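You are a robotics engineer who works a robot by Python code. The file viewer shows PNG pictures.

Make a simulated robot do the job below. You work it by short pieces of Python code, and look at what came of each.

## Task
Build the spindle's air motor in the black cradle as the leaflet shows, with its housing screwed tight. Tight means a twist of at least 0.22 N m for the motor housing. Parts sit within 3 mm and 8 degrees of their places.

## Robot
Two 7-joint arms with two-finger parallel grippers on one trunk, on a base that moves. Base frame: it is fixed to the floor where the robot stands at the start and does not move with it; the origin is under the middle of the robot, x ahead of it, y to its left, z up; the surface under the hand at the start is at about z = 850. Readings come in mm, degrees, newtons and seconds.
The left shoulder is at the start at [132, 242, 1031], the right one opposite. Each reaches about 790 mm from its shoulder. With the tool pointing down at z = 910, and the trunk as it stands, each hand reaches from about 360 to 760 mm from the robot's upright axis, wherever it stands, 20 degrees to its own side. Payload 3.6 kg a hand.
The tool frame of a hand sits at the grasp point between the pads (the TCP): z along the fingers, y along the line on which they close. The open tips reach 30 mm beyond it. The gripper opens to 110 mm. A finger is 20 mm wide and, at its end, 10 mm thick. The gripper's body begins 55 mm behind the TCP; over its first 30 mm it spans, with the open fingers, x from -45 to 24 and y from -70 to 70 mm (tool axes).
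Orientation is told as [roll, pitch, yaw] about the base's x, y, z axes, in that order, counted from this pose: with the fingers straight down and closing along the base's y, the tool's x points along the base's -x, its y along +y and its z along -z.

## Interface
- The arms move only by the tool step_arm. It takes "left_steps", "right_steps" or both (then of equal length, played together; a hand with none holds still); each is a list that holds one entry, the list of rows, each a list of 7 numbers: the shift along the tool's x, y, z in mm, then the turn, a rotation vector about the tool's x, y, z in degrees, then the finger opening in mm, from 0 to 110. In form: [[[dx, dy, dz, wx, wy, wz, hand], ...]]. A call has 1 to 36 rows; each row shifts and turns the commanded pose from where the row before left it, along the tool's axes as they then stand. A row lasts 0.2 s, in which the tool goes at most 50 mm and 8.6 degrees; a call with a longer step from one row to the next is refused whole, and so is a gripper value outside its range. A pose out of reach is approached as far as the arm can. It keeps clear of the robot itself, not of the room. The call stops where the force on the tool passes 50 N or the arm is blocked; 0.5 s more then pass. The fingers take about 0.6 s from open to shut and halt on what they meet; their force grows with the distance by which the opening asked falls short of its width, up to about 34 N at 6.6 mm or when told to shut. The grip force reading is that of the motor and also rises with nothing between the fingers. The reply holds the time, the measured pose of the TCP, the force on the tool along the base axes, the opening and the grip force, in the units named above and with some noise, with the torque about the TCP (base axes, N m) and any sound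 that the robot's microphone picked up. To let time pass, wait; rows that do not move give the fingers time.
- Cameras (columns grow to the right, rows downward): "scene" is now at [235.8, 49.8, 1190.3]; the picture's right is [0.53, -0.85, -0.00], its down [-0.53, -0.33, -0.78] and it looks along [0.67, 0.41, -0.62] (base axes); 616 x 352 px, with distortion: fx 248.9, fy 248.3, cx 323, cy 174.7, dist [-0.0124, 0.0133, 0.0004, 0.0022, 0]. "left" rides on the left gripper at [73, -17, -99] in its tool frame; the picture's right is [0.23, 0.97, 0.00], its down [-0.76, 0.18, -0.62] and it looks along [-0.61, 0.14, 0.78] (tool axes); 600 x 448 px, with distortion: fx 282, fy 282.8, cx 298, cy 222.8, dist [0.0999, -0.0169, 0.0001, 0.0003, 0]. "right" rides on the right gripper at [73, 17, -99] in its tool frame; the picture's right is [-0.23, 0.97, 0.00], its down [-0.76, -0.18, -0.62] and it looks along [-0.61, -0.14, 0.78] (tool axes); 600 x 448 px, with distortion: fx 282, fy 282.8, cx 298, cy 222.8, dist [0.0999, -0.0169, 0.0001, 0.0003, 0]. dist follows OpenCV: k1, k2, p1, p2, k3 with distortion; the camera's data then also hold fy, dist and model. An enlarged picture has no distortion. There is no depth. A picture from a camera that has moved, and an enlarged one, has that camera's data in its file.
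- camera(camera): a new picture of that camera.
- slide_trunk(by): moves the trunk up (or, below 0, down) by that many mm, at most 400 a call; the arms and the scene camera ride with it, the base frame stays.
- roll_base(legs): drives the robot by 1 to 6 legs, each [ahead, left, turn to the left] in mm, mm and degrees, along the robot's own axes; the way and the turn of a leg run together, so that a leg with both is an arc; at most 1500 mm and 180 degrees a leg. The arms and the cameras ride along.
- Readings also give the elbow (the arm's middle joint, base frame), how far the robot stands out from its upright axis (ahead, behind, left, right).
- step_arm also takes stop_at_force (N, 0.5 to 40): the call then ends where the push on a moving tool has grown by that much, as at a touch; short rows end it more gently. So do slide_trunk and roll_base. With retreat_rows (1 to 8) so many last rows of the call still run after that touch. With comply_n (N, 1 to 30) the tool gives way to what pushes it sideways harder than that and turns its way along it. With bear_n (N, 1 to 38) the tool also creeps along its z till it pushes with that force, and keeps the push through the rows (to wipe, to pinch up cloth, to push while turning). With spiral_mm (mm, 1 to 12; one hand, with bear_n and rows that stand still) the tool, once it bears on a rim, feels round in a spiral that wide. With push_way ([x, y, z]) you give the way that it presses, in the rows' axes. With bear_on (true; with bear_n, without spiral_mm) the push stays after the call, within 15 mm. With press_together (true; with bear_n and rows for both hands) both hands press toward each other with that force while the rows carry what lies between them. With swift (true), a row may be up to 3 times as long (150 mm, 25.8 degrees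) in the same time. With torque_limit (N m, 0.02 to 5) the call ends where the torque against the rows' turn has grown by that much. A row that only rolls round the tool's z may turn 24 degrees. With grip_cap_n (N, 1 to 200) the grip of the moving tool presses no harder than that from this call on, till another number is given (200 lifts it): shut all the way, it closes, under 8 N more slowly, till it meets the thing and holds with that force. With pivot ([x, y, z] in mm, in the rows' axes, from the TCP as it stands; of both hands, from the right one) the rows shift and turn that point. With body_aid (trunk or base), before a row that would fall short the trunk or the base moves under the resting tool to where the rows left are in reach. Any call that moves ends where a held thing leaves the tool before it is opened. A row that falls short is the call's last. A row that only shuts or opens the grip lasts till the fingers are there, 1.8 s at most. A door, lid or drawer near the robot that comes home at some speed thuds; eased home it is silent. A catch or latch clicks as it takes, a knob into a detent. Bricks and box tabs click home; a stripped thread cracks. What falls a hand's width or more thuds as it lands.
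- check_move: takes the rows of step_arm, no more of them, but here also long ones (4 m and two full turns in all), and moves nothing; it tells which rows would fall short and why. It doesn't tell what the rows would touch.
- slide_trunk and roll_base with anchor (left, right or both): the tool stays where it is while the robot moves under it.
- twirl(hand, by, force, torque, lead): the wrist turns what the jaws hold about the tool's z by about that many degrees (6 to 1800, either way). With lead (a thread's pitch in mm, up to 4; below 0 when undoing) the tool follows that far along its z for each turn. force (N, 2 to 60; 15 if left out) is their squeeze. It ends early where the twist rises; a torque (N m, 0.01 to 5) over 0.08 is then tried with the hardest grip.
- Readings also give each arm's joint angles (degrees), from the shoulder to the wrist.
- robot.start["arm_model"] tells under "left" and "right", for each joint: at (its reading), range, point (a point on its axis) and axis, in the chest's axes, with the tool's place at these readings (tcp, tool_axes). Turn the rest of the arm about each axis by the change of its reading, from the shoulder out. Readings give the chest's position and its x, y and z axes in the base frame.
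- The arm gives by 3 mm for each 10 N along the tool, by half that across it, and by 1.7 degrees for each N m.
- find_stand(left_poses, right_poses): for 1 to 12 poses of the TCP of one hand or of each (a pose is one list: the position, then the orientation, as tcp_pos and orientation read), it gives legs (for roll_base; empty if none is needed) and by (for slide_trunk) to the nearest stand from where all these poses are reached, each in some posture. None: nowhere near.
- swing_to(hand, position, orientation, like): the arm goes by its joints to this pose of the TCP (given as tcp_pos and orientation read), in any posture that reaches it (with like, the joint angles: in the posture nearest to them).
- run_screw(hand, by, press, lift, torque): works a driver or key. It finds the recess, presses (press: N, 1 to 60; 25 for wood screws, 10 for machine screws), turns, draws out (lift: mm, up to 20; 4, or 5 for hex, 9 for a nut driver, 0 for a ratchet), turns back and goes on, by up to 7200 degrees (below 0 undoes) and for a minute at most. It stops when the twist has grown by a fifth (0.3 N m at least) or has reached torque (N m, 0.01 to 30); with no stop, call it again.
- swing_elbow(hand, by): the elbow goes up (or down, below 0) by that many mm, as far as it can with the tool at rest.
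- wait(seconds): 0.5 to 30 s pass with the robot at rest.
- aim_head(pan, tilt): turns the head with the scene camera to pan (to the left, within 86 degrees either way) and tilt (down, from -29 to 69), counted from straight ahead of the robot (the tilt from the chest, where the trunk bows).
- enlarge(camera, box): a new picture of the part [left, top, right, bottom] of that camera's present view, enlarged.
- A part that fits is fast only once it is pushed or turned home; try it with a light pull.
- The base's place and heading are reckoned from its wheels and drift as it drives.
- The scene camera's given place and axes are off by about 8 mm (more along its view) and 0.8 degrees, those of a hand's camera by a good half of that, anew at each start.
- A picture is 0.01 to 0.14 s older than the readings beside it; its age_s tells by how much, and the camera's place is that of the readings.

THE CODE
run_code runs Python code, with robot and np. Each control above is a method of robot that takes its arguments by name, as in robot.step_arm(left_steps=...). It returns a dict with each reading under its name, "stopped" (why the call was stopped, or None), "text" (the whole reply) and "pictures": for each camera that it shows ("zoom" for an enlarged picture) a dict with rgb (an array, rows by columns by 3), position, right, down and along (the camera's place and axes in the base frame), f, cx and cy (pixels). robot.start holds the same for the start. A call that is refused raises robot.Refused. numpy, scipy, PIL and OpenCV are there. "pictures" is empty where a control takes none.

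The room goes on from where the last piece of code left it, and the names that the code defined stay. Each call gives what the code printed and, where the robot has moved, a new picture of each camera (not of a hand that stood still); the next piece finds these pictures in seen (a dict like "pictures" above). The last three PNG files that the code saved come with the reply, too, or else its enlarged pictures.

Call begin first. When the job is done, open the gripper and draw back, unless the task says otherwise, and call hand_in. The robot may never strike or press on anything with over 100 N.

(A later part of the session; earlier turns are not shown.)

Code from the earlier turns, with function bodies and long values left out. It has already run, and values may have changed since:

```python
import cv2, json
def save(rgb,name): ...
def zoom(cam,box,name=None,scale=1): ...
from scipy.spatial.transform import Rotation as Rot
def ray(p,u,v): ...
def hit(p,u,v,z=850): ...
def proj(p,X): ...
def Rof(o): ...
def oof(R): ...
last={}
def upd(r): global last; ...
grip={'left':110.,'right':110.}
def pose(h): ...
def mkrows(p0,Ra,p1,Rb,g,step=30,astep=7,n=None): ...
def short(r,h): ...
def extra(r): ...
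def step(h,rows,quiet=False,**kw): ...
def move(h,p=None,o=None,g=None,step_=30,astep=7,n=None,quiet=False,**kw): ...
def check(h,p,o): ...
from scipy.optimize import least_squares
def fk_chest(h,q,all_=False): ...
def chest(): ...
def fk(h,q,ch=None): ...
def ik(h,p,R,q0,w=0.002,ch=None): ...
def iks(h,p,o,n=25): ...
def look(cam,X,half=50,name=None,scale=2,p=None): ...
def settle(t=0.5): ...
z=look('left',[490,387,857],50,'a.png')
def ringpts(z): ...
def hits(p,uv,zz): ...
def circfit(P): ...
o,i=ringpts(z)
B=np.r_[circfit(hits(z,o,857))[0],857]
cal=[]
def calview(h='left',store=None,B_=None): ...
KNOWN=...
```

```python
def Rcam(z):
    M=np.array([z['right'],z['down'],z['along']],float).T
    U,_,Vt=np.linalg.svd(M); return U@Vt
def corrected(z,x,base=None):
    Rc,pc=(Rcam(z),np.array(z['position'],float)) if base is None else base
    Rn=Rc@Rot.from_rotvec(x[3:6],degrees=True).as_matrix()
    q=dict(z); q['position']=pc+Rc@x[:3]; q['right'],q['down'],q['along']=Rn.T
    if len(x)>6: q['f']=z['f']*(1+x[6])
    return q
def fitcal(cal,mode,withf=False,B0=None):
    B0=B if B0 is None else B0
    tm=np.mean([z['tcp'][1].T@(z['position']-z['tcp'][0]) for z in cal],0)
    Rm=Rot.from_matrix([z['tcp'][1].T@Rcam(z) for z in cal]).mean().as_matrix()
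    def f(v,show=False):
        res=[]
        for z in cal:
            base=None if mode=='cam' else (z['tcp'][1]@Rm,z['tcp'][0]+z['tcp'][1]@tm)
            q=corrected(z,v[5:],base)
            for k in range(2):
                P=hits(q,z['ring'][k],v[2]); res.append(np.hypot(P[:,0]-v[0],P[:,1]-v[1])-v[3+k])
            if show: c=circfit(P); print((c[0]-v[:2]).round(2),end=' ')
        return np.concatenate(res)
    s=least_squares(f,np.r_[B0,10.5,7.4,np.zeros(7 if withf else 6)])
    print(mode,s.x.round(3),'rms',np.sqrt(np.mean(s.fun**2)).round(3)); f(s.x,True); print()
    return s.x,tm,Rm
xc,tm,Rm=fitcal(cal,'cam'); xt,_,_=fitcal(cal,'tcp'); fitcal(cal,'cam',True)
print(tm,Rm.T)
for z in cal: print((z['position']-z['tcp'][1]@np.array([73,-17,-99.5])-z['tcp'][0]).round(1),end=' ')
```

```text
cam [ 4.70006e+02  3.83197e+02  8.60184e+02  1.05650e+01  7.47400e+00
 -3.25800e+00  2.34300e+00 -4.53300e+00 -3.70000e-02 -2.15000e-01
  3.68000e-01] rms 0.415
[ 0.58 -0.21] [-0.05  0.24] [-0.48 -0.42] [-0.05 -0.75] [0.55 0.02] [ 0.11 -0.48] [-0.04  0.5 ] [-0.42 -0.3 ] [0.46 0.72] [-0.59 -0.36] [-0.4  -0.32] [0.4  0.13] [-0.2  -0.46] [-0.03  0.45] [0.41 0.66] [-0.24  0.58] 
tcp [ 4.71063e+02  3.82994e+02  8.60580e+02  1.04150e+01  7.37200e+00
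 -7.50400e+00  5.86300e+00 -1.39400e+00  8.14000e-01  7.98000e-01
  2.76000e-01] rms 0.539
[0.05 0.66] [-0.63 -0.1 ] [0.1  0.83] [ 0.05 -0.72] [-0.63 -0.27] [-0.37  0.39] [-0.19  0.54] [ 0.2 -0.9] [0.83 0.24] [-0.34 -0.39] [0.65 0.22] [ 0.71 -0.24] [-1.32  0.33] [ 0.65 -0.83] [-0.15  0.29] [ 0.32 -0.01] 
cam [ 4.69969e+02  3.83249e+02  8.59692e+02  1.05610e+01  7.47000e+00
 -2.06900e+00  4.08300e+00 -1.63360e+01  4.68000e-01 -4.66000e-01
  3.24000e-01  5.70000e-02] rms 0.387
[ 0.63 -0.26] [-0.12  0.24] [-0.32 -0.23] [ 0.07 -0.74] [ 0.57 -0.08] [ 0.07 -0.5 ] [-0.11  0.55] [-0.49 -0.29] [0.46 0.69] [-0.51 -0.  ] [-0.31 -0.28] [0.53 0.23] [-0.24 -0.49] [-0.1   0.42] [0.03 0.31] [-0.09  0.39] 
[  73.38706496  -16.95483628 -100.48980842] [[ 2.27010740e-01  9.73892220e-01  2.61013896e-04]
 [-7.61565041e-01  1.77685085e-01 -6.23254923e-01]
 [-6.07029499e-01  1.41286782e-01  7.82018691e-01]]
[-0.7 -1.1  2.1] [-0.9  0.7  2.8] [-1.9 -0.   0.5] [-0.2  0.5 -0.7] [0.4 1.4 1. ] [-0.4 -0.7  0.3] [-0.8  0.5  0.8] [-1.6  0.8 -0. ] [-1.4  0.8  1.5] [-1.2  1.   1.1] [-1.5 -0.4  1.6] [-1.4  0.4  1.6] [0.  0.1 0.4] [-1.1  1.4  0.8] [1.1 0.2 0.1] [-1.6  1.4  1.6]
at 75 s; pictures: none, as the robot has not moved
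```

```python
XC={'left':xc[5:].copy()}
def cc(z): return corrected(z,XC[z['cam']])
def ringpos(z):
    q=cc(z); rp=ringpts(z)
    def f(v): return np.concatenate([ (lambda P:np.hypot(P[:,0]-v[0],P[:,1]-v[1])-xc[3+k])(hits(q,rp[k],v[2])) for k in range(2)])
    return least_squares(f,xc[:3]).x, circfit(hits(q,rp[0],xc[2]))[0]
r=move('left',[450,390,925],[0,0,0],quiet=True)
def probe(tag):
    settle(0.5); z=look('left',B,60); a,b=ringpos(z)
    print(tag,'tcp',last['left_tcp_pos'],last['left_orientation'],'cam',z['position'],z['along'],'ring',a.round(2),b.round(2))
probe('start')
for d in [[0,0,0],[0,0,0],[-.5,0,0],[-.5,0,0],[-.5,0,0],[.5,0,0],[.5,0,0],[.5,0,0],[0,.5,0],[0,.5,0],[0,.5,0],[0,-1.5,0],[0,0,-10],[0,0,10],[0,0,-10],[0,0,10]]:
    step('left',[d+[0,0,0,110]],quiet=True); probe(str(d))
```

```text
start tcp [449.6, 389.7, 925.7] [-0.5, -0.3, -0.2] cam [ 375.5  373.3 1027. ] [ 0.6116  0.1329 -0.7799] ring [470.92 382.07 860.48] [471.06 382.08]
[0, 0, 0] tcp [449.6, 389.7, 925.7] [-0.5, -0.3, -0.2] cam [ 375.6  373.3 1027. ] [ 0.6117  0.1329 -0.7799] ring [471.03 382.04 860.43] [471.14 382.05]
[0, 0, 0] tcp [449.6, 389.7, 925.7] [-0.5, -0.3, -0.2] cam [ 375.6  373.3 1027. ] [ 0.6117  0.1329 -0.7799] ring [471.04 382.04 860.46] [471.17 382.05]
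[-0.5, 0, 0] tcp [450.1, 389.6, 925.3] [-0.5, -0.3, -0.2] cam [ 376.   373.2 1026.5] [ 0.6116  0.1329 -0.7799] ring [470.98 382.04 860.37] [471.06 382.04]
[-0.5, 0, 0] tcp [450.9, 390.1, 926.6] [-0.4, -0.3, -0.2] cam [ 376.3  375.2 1026.3] [ 0.6108  0.1336 -0.7805] ring [470.24 383.49 859.28] [469.72 383.43]
[-0.5, 0, 0] tcp [450.5, 390.6, 926.4] [-0.4, -0.2, -0.2] cam [ 376.8  375.1 1025.8] [ 0.6107  0.1336 -0.7805] ring [470.25 383.49 859.24] [469.72 383.42]
[0.5, 0, 0] tcp [449.9, 391.0, 924.9] [-0.4, -0.2, -0.2] cam [ 376.3  375.3 1026. ] [ 0.6106  0.1336 -0.7806] ring [470.23 383.51 859.26] [469.7  383.44]
[0.5, 0, 0] tcp [449.9, 391.0, 924.9] [-0.4, -0.2, -0.2] cam [ 376.3  375.3 1026. ] [ 0.6108  0.1336 -0.7805] ring [470.18 383.5  859.3 ] [469.68 383.44]
[0.5, 0, 0] tcp [449.0, 391.2, 925.7] [-0.4, -0.2, -0.2] cam [ 375.3  375.7 1026.6] [ 0.6101  0.1333 -0.781 ] ring [469.99 383.58 860.17] [469.96 383.57]
[0, 0.5, 0] tcp [449.1, 391.2, 925.7] [-0.4, -0.2, -0.2] cam [ 375.3  375.7 1026.6] [ 0.6102  0.1333 -0.781 ] ring [469.94 383.58 860.18] [469.92 383.57]
[0, 0.5, 0] tcp [450.6, 391.7, 926.2] [-0.4, -0.2, -0.2] cam [ 375.5  376.4 1026.5] [ 0.6093  0.1336 -0.7817] ring [469.95 383.56 859.27] [469.42 383.5 ]
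[0, 0.5, 0] tcp [449.4, 391.5, 926.4] [-0.4, -0.2, -0.2] cam [ 375.   375.8 1026.5] [ 0.6105  0.1333 -0.7808] ring [469.69 382.13 859.96] [469.54 382.11]
[0, -1.5, 0] tcp [449.8, 390.4, 927.1] [-0.4, -0.2, -0.2] cam [ 375.4  375.7 1026.9] [ 0.6105  0.1347 -0.7805] ring [470.2  384.02 859.61] [469.86 383.98]
[0, 0, -10] tcp [450.4, 391.5, 937.5] [-0.4, -0.2, -0.2] cam [ 374.9  374.6 1036.2] [ 0.611   0.1336 -0.7803] ring [470.17 382.25 859.25] [469.66 382.19]
[0, 0, 10] tcp [448.9, 391.8, 925.8] [-0.4, -0.2, -0.2] cam [ 374.8  374.8 1026.4] [ 0.6114  0.1332 -0.7801] ring [470.22 382.3  860.19] [470.2  382.29]
[0, 0, -10] tcp [448.7, 390.2, 936.0] [-0.4, -0.2, -0.2] cam [ 374.6  375.1 1035.8] [ 0.6099  0.1335 -0.7812] ring [469.9  383.22 859.35] [469.44 383.16]
[0, 0, 10] tcp [449.8, 391.0, 926.1] [-0.4, -0.3, -0.2] cam [ 375.3  374.8 1025.5] [ 0.611   0.1337 -0.7802] ring [470.13 383.23 859.07] [469.49 383.15]
at 92 s; pictures: scene, left, 190_zoom.png, 194_zoom.png, 198_zoom.png
```

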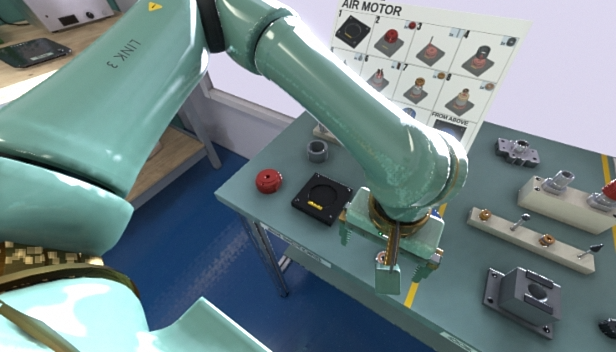

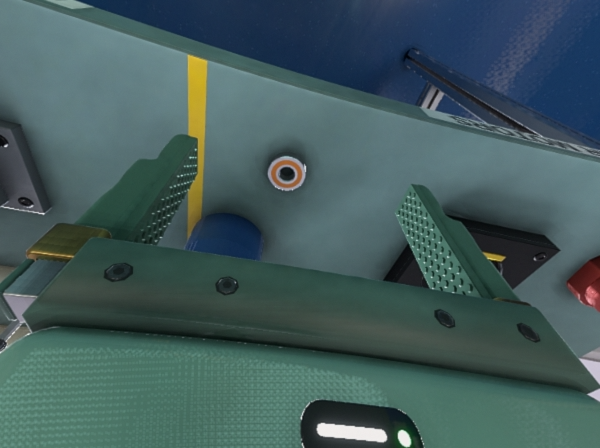

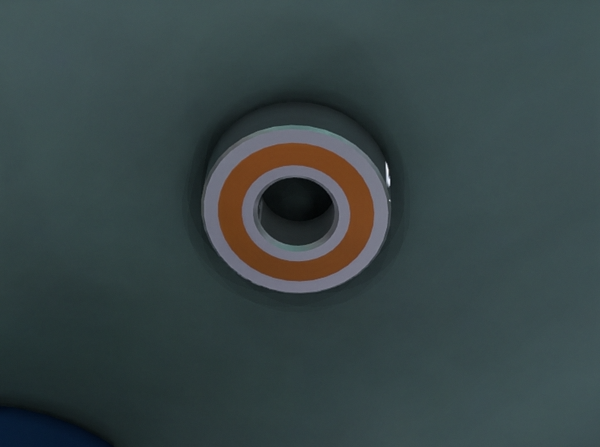

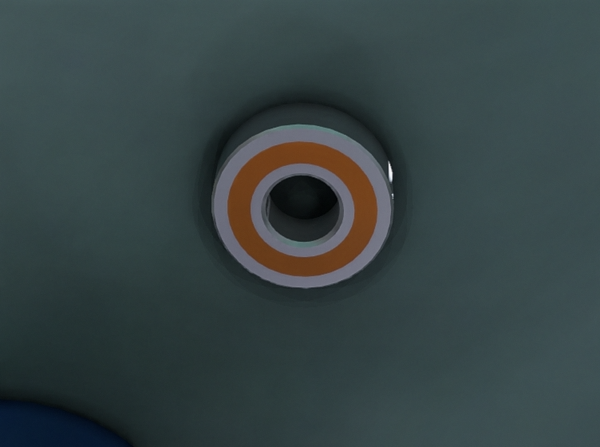

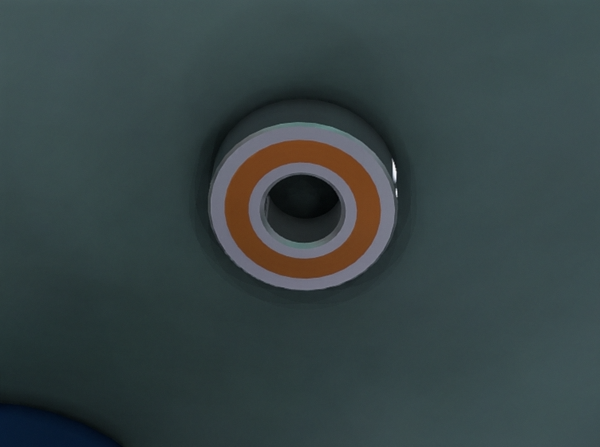

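```python
# nominal mount (given camera pose vs TCP), with a base-frame bias
A=np.concatenate([np.c_[z['tcp'][1],np.eye(3)[:,:2]] for z in cal]); b=np.concatenate([z['position']-z['tcp'][0] for z in cal])
s=np.linalg.lstsq(A,b,rcond=None)[0]; print(s)
MOUNT={'left':(np.array([s[0],s[1],-99.3]),Rm)}
BIAS={'left':np.array([s[3],s[4],-s[2]-99.3])}   # camera world = tcp reading + BIAS
print(BIAS)
def toolof(z,h):
    tm_,Rm_=MOUNT[h]; Rt=Rcam(z)@Rm_.T; return np.array(z['position'])-Rt@tm_,Rt
def snap(h,X,half=60,name=None,scale=2):
    p=robot.camera(camera=h)['pictures'][h]
    pc=corrected(p,XC[h]) if h in XC else p
    z=look(h,X,half,None,p=pc)
    q=cc(z) if h in XC else z
    if h in MOUNT: q['tool']=toolof(z,h)
    q['raw']=z
    if name: save(cv2.resize(q['rgb'],None,fx=scale,fy=scale,interpolation=cv2.INTER_CUBIC),name)
    return q
def pj(q,X):
    X=np.atleast_2d(np.array(X,float))-q['position']
    d=X@q['along']; return np.c_[q['cx']+q['f']*(X@q['right'])/d,q['cy']+q['f']*(X@q['down'])/d]
def gam(im,g): return (255*(np.clip(im/255.,0,1))**g).astype(np.uint8)
def ortho(q,c,size=60,res=800,g=0.7,grid=10):
    # top view on plane z=c[2]; up = +x, left = +y
    t=(np.arange(res)-(res-1)/2)*size/res
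    Y,X=np.meshgrid(c[1]-t,c[0]-t)
    uv=pj(q,np.c_[X.ravel(),Y.ravel(),np.full(X.size,c[2])]).astype(np.float32)
    im=gam(cv2.remap(q['rgb'],uv[:,0].reshape(res,res),uv[:,1].reshape(res,res),cv2.INTER_CUBIC),g).copy()
    if grid:
        ov=im.copy()
        for v in np.arange(np.ceil((c[0]-size/2)/grid)*grid,c[0]+size/2,grid):
            r_=int(round((c[0]-v)*res/size+(res-1)/2)); cv2.line(ov,(0,r_),(res,r_),(255,255,255),1); cv2.putText(im,'%g'%v,(2,r_-3),0,0.45,(255,255,0),1); cv2.putText(ov,'%g'%v,(2,r_-3),0,0.45,(255,255,0),1)
        for v in np.arange(np.ceil((c[1]-size/2)/grid)*grid,c[1]+size/2,grid):
            r_=int(round((c[1]-v)*res/size+(res-1)/2)); cv2.line(ov,(r_,0),(r_,res),(255,255,255),1); cv2.putText(im,'%g'%v,(r_+2,14),0,0.45,(255,255,0),1); cv2.putText(ov,'%g'%v,(r_+2,14),0,0.45,(255,255,0),1)
        im=cv2.addWeighted(ov,0.25,im,0.75,0)
    return im
cmd={}
def sync(h): 
    p,R=pose(h); cmd[h]=(p+BIAS.get(h,0),R)
def go(h,p=None,o=None,g=None,step_=30,astep=7,n=None,quiet=True,tail=0,**kw):
    p0,Ra=cmd[h]
    p1=p0 if p is None else np.array(p,float)
    Rb=Ra if o is None else (Rof(o) if np.ndim(o)==1 else o)
    g=grip[h] if g is None else g
    r=step(h,mkrows(p0,Ra,p1,Rb,g,step_,astep,n)+[[0,0,0,0,0,0,g]]*tail,quiet=quiet,**kw)
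    cmd[h]=(p1,Rb)
    if r.get('stopped') or any('out of reach' in k for k in r) or np.linalg.norm(pose(h)[0]+BIAS.get(h,0)-p1)>4:
        print('  (resync)',(pose(h)[0]+BIAS.get(h,0)-p1).round(1)); sync(h)
    return r
sync('left'); sync('right')
V={}
go('left',[450,450,990],[0,0,0])
go('left',[520,555,950],[0,0,0]); settle(); short(last,'left')
V['cr0']=snap('left',[535,552,868],125,'a.png')
go('left',[505,685,950],[0,0,0]); settle(); short(last,'left')
V['rd0']=snap('left',[512,685,868],75,'b.png')
```

```text
[  72.98718181  -16.99113097 -100.49707672   -0.840832      0.43362378]
{'left': array([-0.840832  ,  0.43362378,  1.19707672])}
left t 95.5 pos [520.5, 553.3, 948.6] ori [0.1, 0.0, 0.3] F [-0.1, -1.1, 0.6] M [-0.02, 0.0, 0.0] w 109.8 gf 0.1 stopped: None 
left t 97.5 pos [505.0, 682.9, 947.8] ori [0.1, 0.0, 0.3] F [0.1, 0.2, -0.1] M [-0.01, 0.02, 0.0] w 109.8 gf 0.1 stopped: None
at 98 s; pictures: scene, left, a.png, b.png
```

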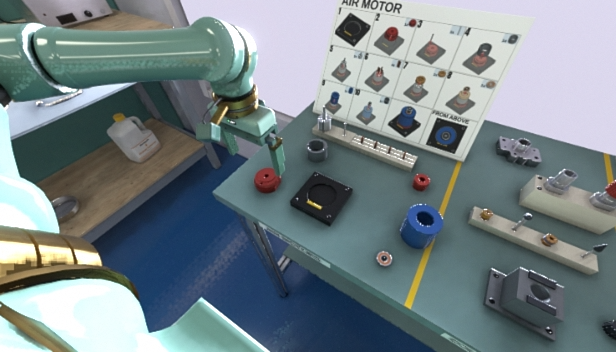

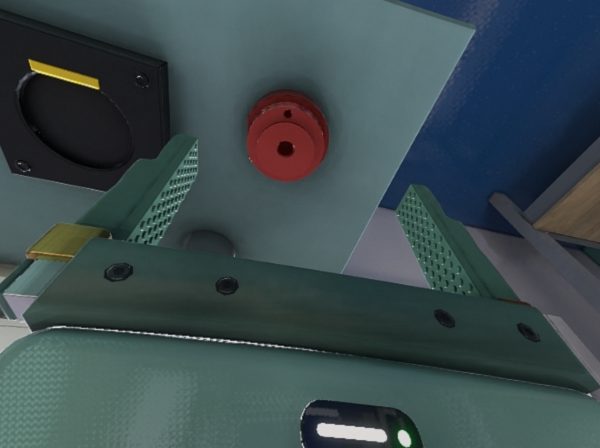

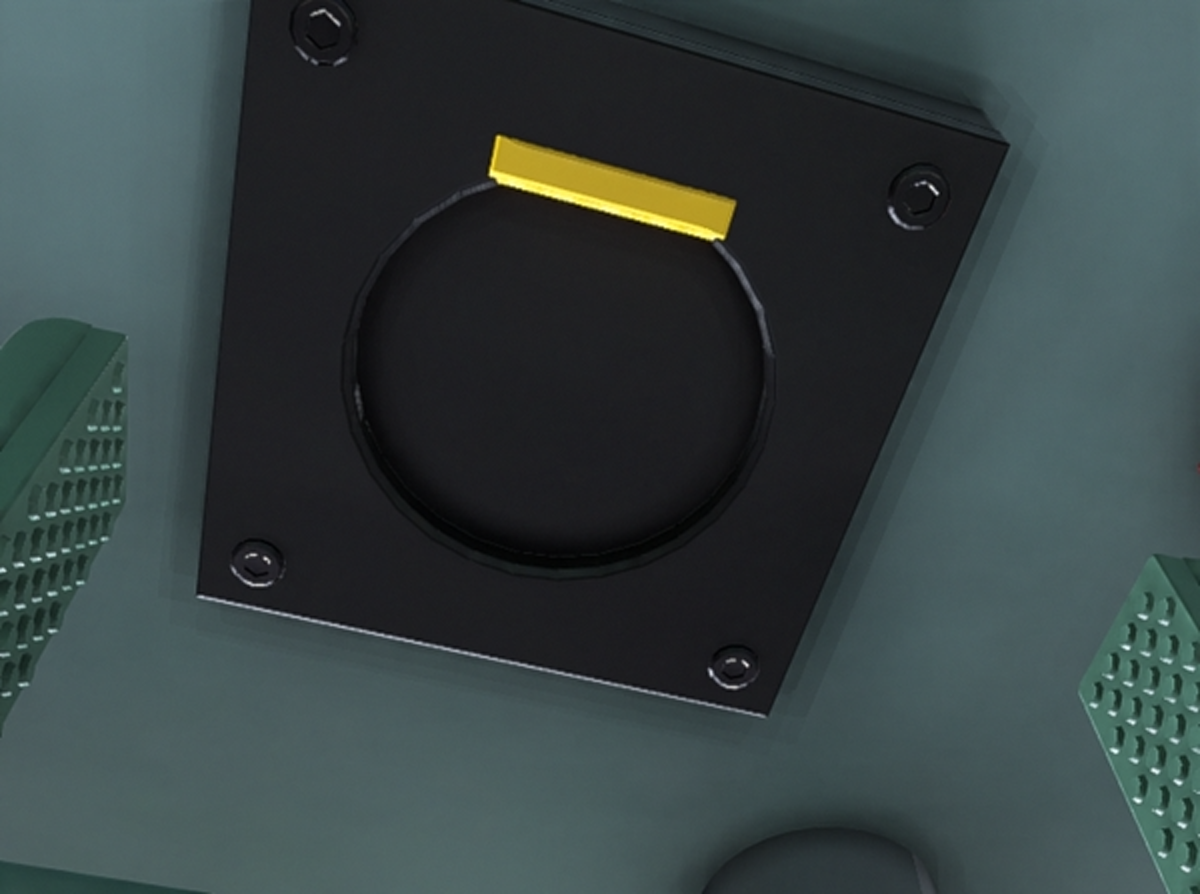

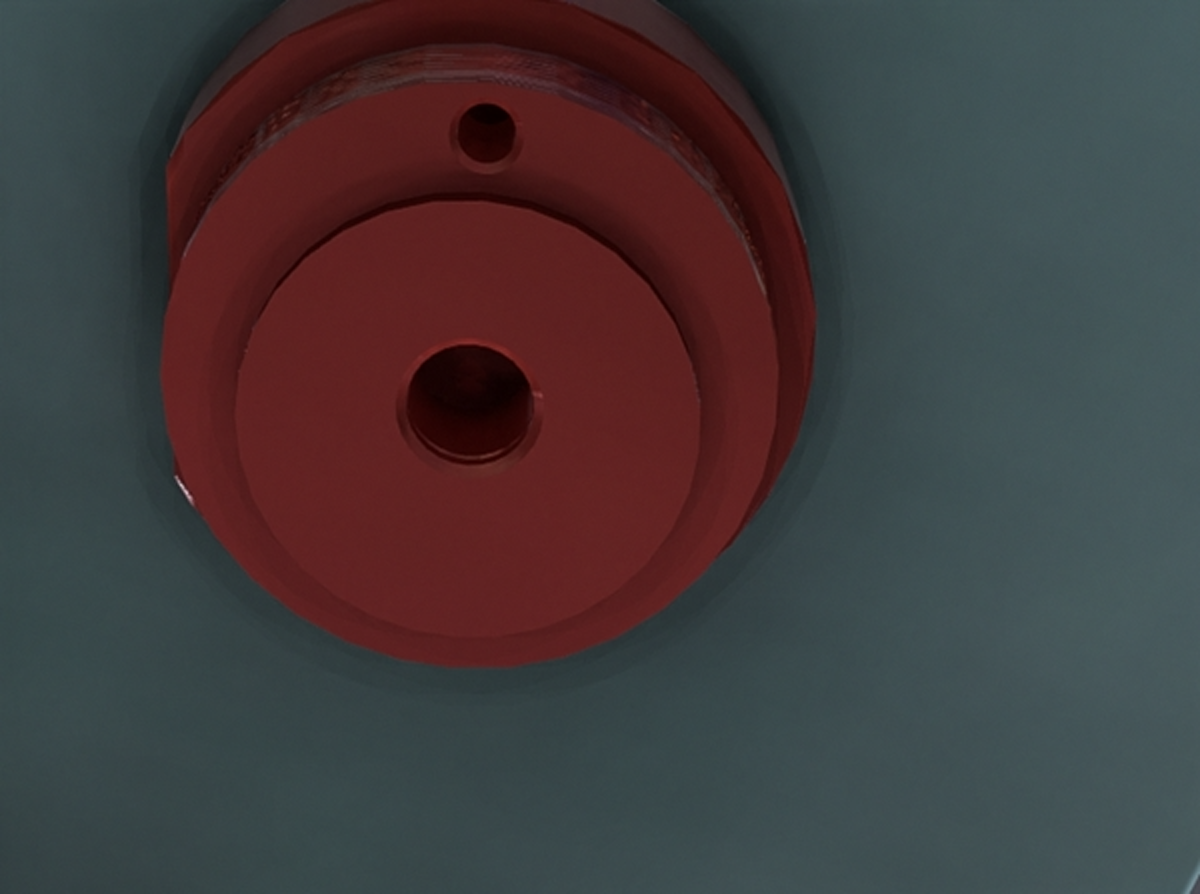

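```python
V['rd0']=snap('left',[508,685,868],80)
go('left',[505,695,945],[0,0,-90]); settle(); V['rd1']=snap('left',[508,685,868],80,'a.png')
go('left',[525,685,945],[0,0,-180]); settle(); V['rd2']=snap('left',[508,685,868],80,'b.png')
go('left',[545,555,950],[0,0,-180]); settle(); V['cr2']=snap('left',[532,552,868],135)
go('left',[532,565,950],[0,0,-90]); settle(); V['cr1']=snap('left',[532,552,868],135,'c.png')
short(last,'left')
```

```text
left t 110.0 pos [532.9, 564.7, 947.6] ori [-0.4, 0.1, -89.7] F [-0.7, 0.0, -0.4] M [0.03, 0.0, 0.04] w 109.8 gf 0.0 stopped: None
at 110 s; pictures: scene, left, a.png, b.png, c.png
```

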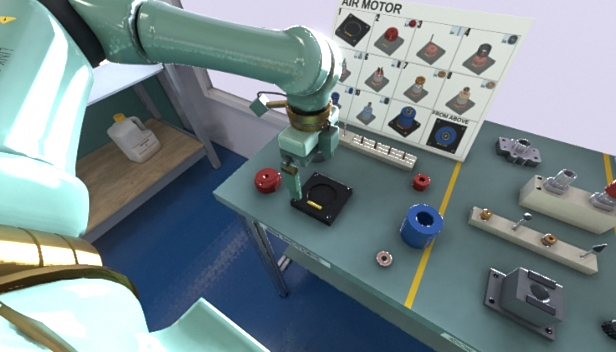

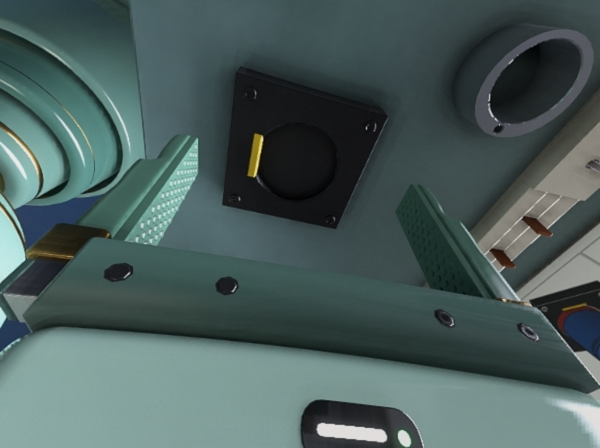

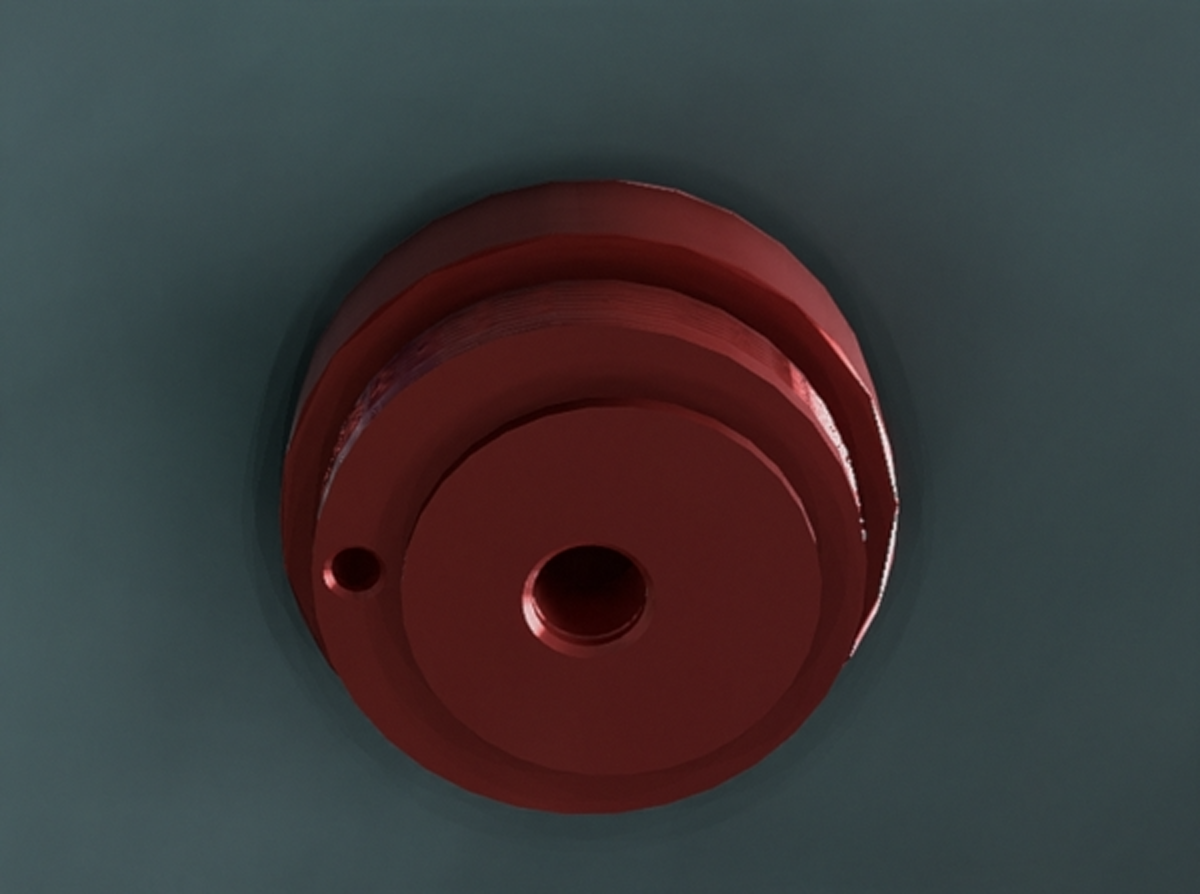

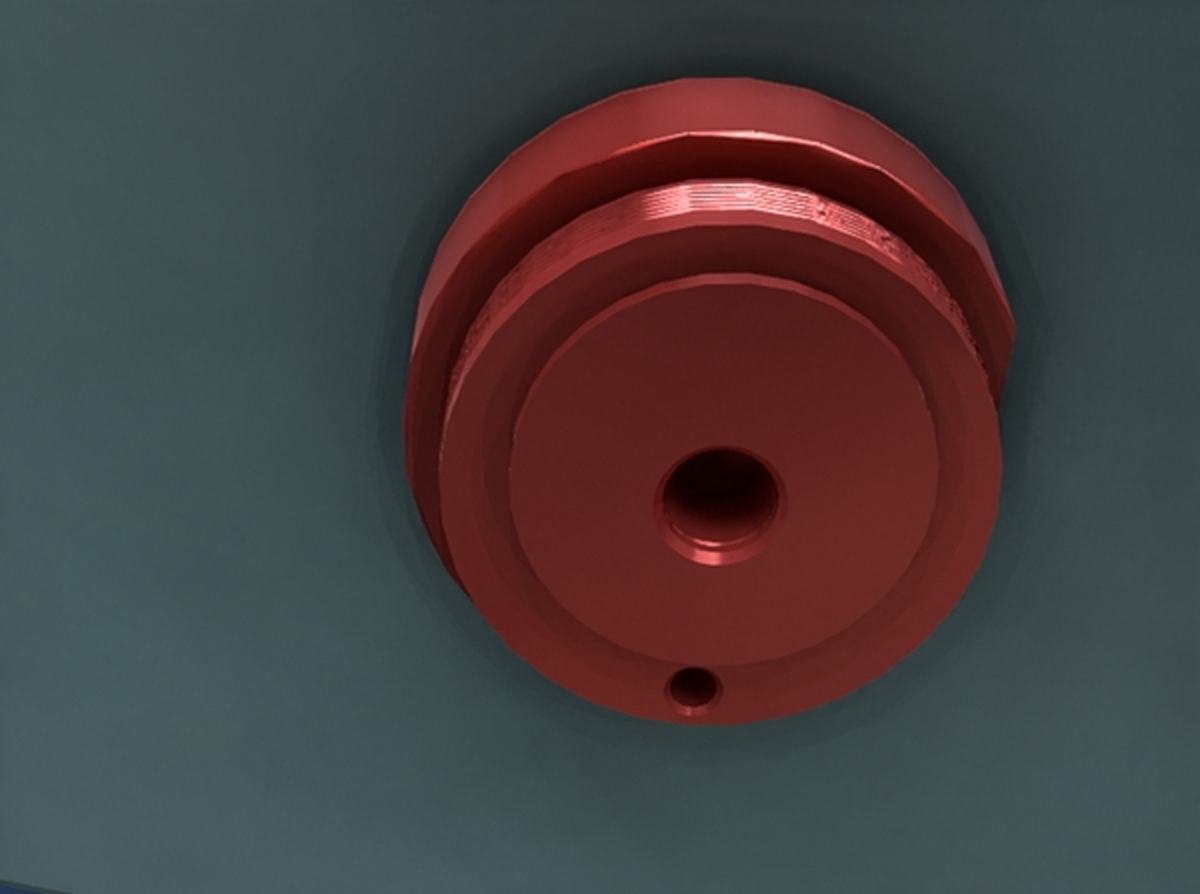

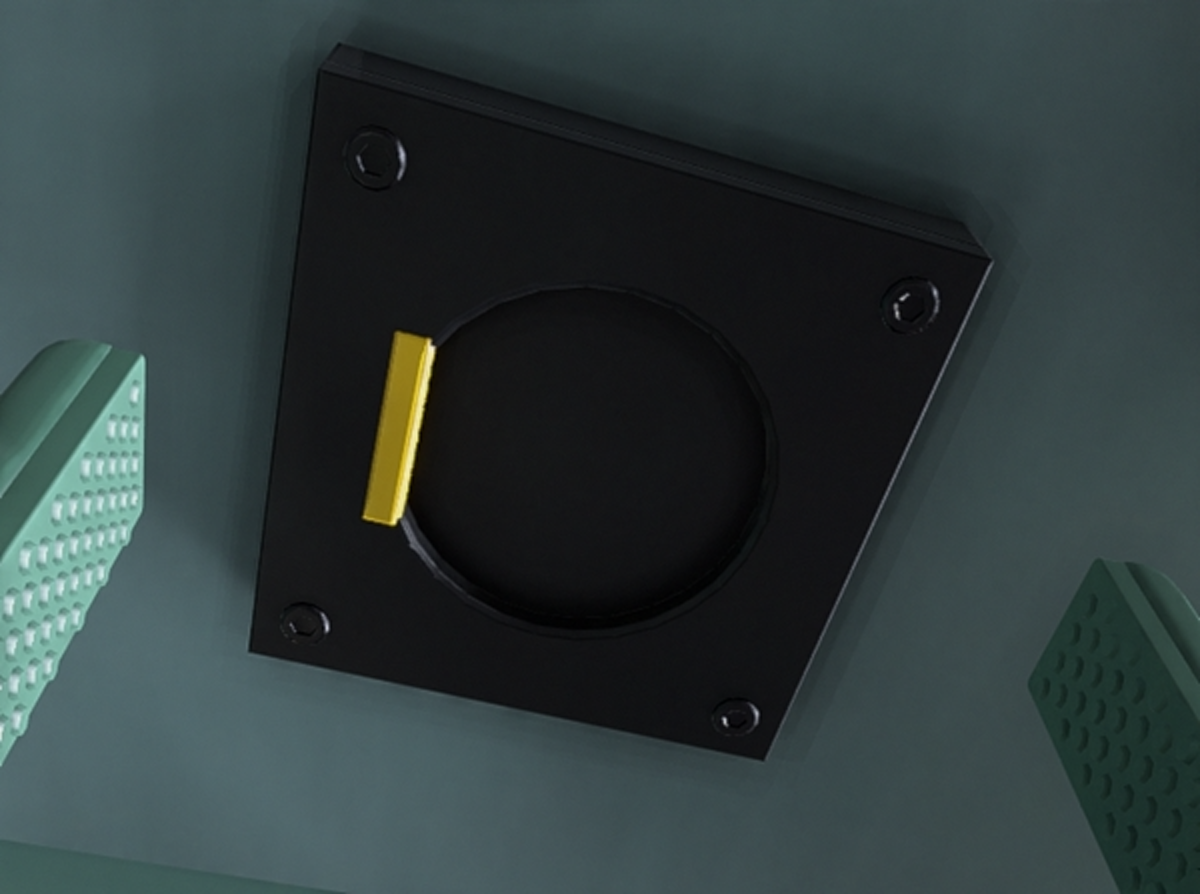

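```python
def u2(u,v,s=2): return ((u+0.5)/s-0.5,(v+0.5)/s-0.5)
def tri(obs,s=2):
    A=np.zeros((3,3));b=np.zeros(3);L=[]
    for q,uv in obs:
        d=ray(q,*u2(*uv,s)); M=np.eye(3)-np.outer(d,d); A+=M; b+=M@q['position']; L.append((M,q['position']))
    X=np.linalg.solve(A,b); return X.round(2),[round(float(np.linalg.norm(M@(X-o))),2) for M,o in L]
def h2(q,uv,z,s=2): return hits(q,[u2(*uv,s)],z)[0].round(2)
print('ctr',tri([(V['rd1'],(587,598)),(V['rd2'],(720,504))]))
print('pin',tri([(V['rd1'],(354,570)),(V['rd2'],(694,689))]))
for a,b in [((1008,144),(320,68)),((767,716),(992,261)),((197,595),(765,760))]:
    print(tri([(V['cr0'],a),(V['cr1'],b)]))
save(np.hstack([ortho(V[k],[510,684,874],70,600) for k in ['rd0','rd1','rd2']]),'a.png')
save(np.hstack([ortho(V[k],[532,552,868],110,600,0.5) for k in ['cr0','cr1','cr2']]),'b.png')
```

```text
ctr (array([509.09, 673.9 , 877.07]), [0.12, 0.12])
pin (array([487.83, 670.77, 874.87]), [0.1, 0.1])
(array([483.7 , 594.32, 867.39]), [0.32, 0.32])
(array([579.48, 591.23, 867.64]), [0.45, 0.45])
(array([576.38, 495.64, 867.5 ]), [0.46, 0.46])
at 110 s; pictures: a.png, b.png
```

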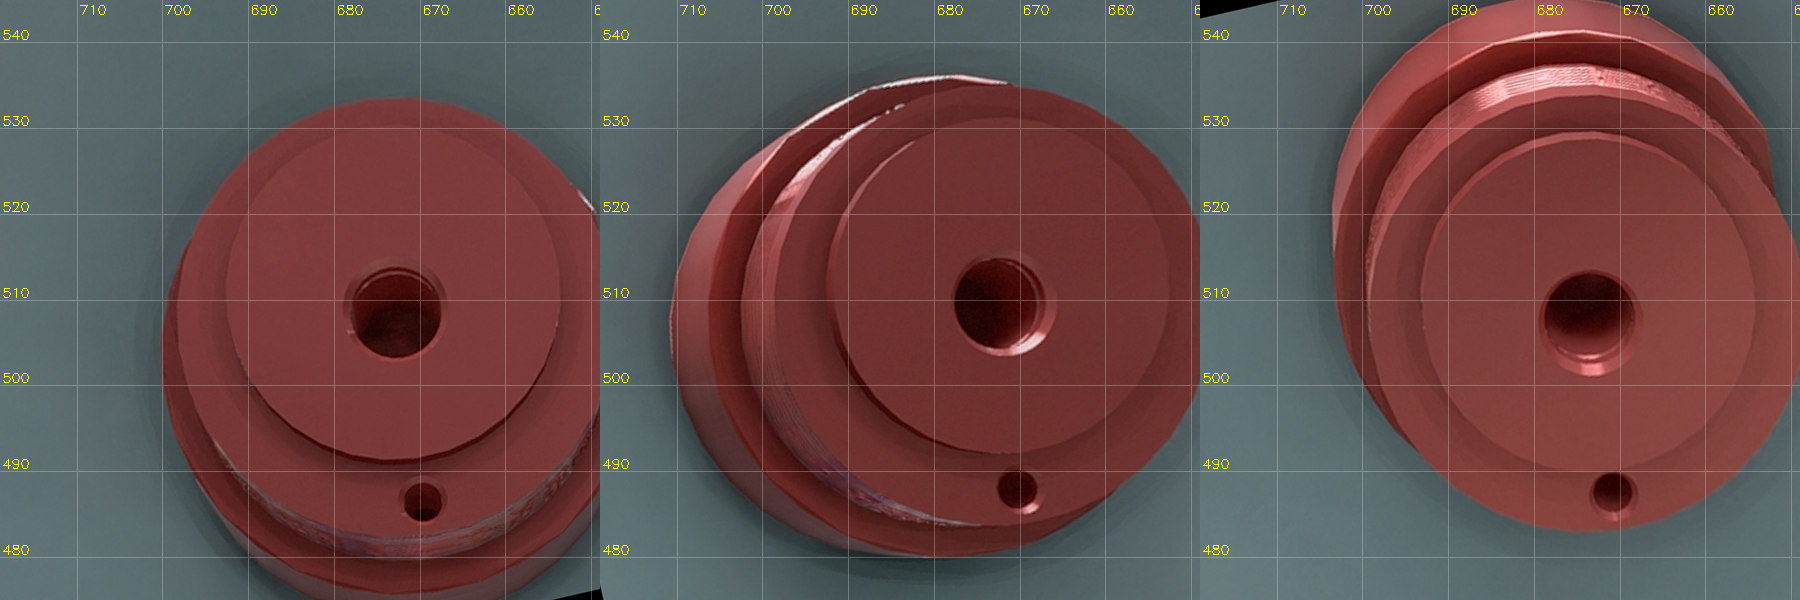

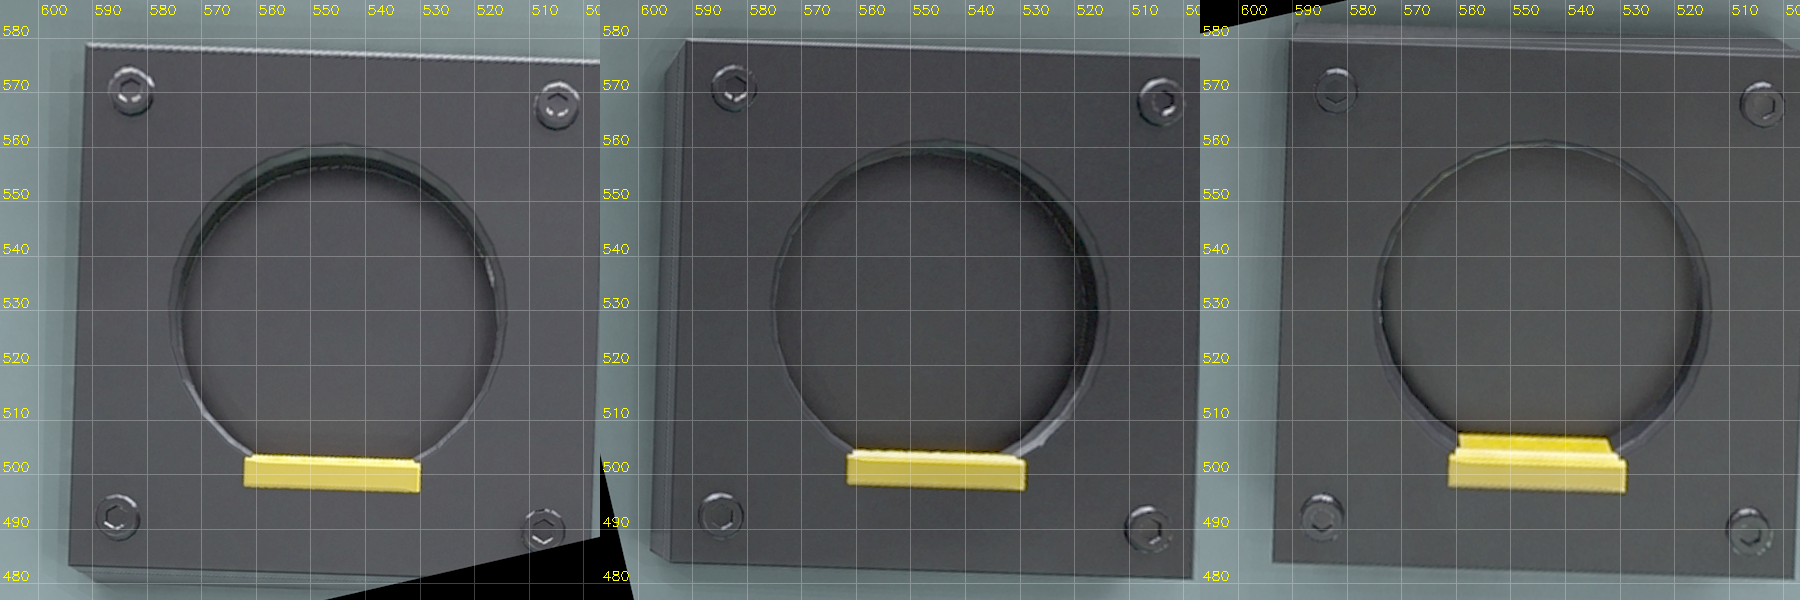

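```python
CR=np.array([530.04,544.98,867.5]); CYAW=-1.85
go('left',[530,545,930],[0,0,0],g=0,tail=3); settle(); short(last,'left')
q=snap('left',[530,545,905],70,'a.png'); V['closed']=q; print(q['tool'][0],oof(q['tool'][1]))
def camtool(h,n=1):
    p=robot.camera(camera=h)['pictures'][h]; P,R=toolof(p,h); return P,R
def est(h):
    P,R=camtool(h); P2,R2=pose(h); return (P+P2+BIAS[h])/2,R
def touch(h,dz,f=3,st=0.5):
    p0,R=cmd[h]; n=int(np.ceil(abs(dz)/st))
    r=go(h,p0+[0,0,-dz],n=n,stop_at_force=f)
    return r
go('left',[530,545,900])
r=touch('left',14,3); print(r['text'])
r=settle(); short(r,'left'); print(r['left_mean force'],est('left')[0])
go('left',cmd['left'][0]+[0,0,15])
```

```text
left t 113.8 pos [530.5, 545.6, 929.6] ori [-0.1, 0.5, 0.2] F [0.4, 0.3, -0.9] M [-0.01, 0.02, -0.01] w 0.2 gf 25.9 stopped: None 
[529.77610039 544.70633812 929.79452716] [-0.1172646   0.45058364  0.09403157]
left t 118.7 pos [530.6, 545.2, 892.3] ori [-0.1, 0.6, 0.2] F [-1.2, 0.6, 1.1] M [0.01, 0.0, -0.03] w 0.2 gf 26.7 stopped: stopped in row 18 (left hand): the force on the tool changed by as much as was asked; the commanded pose now lies on the row's line, as far along as the tool got 
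  + stopped in row 18 (left hand) : the force on the tool changed by as much as was asked; the commanded pose now lies on the row's line, as far along as the tool got
  (resync) [-0.2  0.6  7.5]
time_s: 118.7
left_tcp_pos: [530.6, 545.2, 892.3]
left_orientation: [-0.1, 0.6, 0.2]
left_wrist_force: [-1.2, 0.6, 1.1]
left_moment: [0.01, 0.0, -0.03]
left_gripper_width: 0.2
left_grip_force: 26.7
left_joint angles: [122.9, 45.3, -125.7, 121.3, 115.2, -77.2, 92.8]
left_elbow: [420.1, 782.1, 1197.7]
right_tcp_pos: [487.3, 72.5, 1219.8]
right_orientation: [0.3, -4.3, -1.0]
right_wrist_force: [-0.1, -0.8, -0.2]
right_moment: [-0.01, 0.02, 0.01]
right_gripper_width: 110.0
right_grip_force: 0.0
right_joint angles: [169.9, 49.9, -121.7, 107.8, -90.7, 123.4, -172.5]
right_elbow: [280.5, -126.6, 1329.2]
left joints allow a turn about the tool's z of: [280.0, -90.0]
trunk travel left (down, up): [-248.0, 515.0]
robot x, y, heading: [97.7, 340.1, -0.6]
stands out: [485.0, 314.0, 521.0, 541.0]
chest position: [169.6, 338.3, 1135.4]
chest axes: [[0.98, -0.0087, -0.1986], [0.0089, 1.0, 0.0], [0.1986, -0.0018, 0.9801]]
head pan, tilt: [30.0, 48.1]
stopped in row 18 (left hand): the force on the tool changed by as much as was asked; the commanded pose now lies on the row's line, as far along as the tool got
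left t 119.2 pos [530.6, 545.2, 892.3] ori [-0.1, 0.6, 0.2] F [-1.4, -0.2, 1.3] M [0.02, 0.02, -0.02] w 0.2 gf 26.4 stopped: None 
[-1.42, -0.3, 1.7] [529.86871231 545.35967272 892.87042132]
at 120 s; pictures: scene, left, a.png
```

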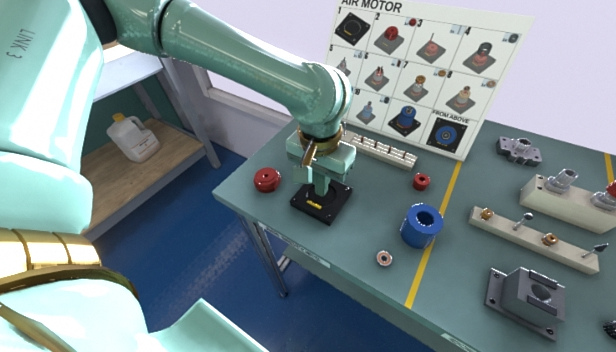

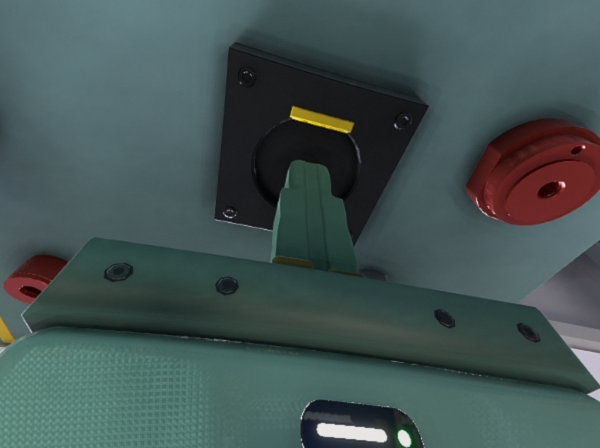

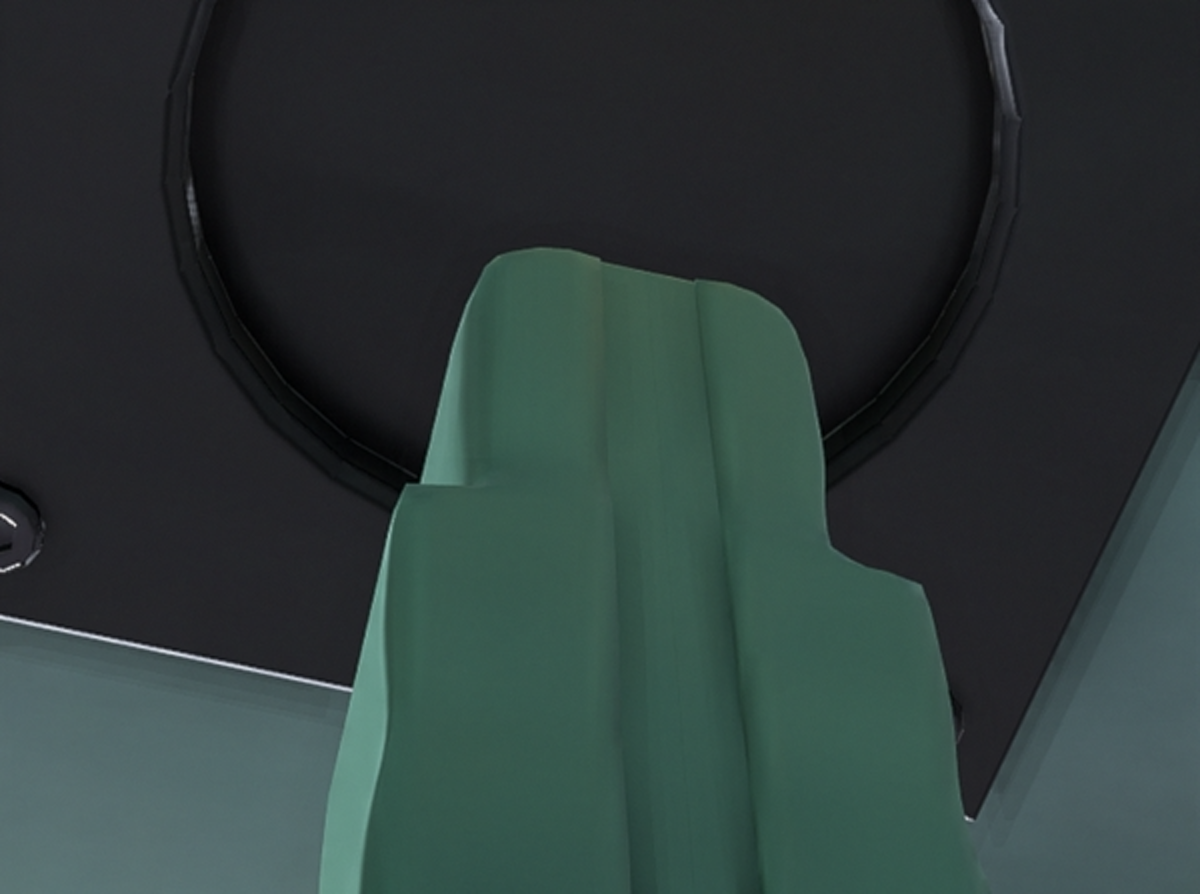

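```python
def totool(q):
    P,R=q['tool']; t=dict(q); t['position']=R.T@(q['position']-P)
    for k in ['right','down','along']: t[k]=R.T@q[k]
    return t
t=totool(V['closed']); print('cam in tool',t['position'],t['along'])
for uv in [(600,262),(697,281),(648,271)]: print(h2(t,uv,30))
def go(h,p=None,o=None,g=None,step_=30,astep=7,n=None,quiet=True,tail=0,**kw):
    p0,Ra=cmd[h]
    p1=p0 if p is None else np.array(p,float)
    Rb=Ra if o is None else (Rof(o) if np.ndim(o)==1 else o)
    g=grip[h] if g is None else g
    r=step(h,mkrows(p0,Ra,p1,Rb,g,step_,astep,n)+[[0,0,0,0,0,0,g]]*tail,quiet=quiet,**kw)
    cmd[h]=(p1,Rb)
    pm=pose(h)[0]+BIAS.get(h,0)
    if r.get('stopped') and 'as was asked' in r['stopped'] and np.linalg.norm(p1-p0)>0.1 and np.allclose(Ra,Rb,atol=1e-3):
        d=(p1-p0)/np.linalg.norm(p1-p0); cmd[h]=(p0+d*((pm-p0)@d),Ra)
    elif r.get('stopped') or any('out of reach' in k for k in r) or np.linalg.norm(pm-p1)>4:
        print('  (resync)',(pm-p1).round(1)); sync(h)
    return r
def extra(r):
    for k in r:
        if k not in KNOWN and not k.startswith('stopped in'): print('  +',k,':',r[k])
def short(r,h):
    f=lambda k:np.round(r[h+'_'+k],2).tolist() if h+'_'+k in r else None
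    st=r.get('stopped'); st=st[:70] if st and 'as was asked' in st else st
    print(h,'t',r.get('time_s'),'pos',(np.array(r[h+'_tcp_pos'])+BIAS.get(h,0)).round(1).tolist(),'ori',f('orientation'),'F',f('wrist_force'),'M',f('moment'),'w',f('gripper_width'),'gf',f('grip_force'),'stopped:',st)
def goto(h,p,o=None,fine=True,**kw):
    # go, then take out the measured pose error once
    Rb=cmd[h][1] if o is None else (Rof(o) if np.ndim(o)==1 else o)
    r=go(h,p,Rb,**kw)
    if fine and not r.get('stopped'):
        settle(); P,R=est(h); cmd[h]=(P,R); go(h,p,Rb,n=2); settle()
    return r
goto('left',[530,584.5,904],[0,0,0])
r=touch('left',10,3); r=settle(); print(r['left_mean force'],est('left')[0],oof(est('left')[1]))
go('left',cmd['left'][0]+[0,0,40])
```

```text
cam in tool [  73.21484401  -20.38828193 -104.30602628] [-0.60835628  0.13773353  0.78162146]
[ 8.86 -2.12 30.  ]
[ 8.92  3.91 30.  ]
[ 8.91  0.85 30.  ]
left t 125.5 pos [531.3, 586.2, 898.4] ori [0.1, 0.0, 0.1] F [-0.9, 0.1, 1.2] M [0.05, 0.05, -0.01] w 0.2 gf 26.8 stopped: stopped in row 14 (left hand): the force on the tool changed by as muc
[-1.45, 0.45, 1.48] [531.04941588 585.57065378 897.62642513] [0.0468855  0.12434393 0.10655064]
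at 127 s; pictures: scene, left
```

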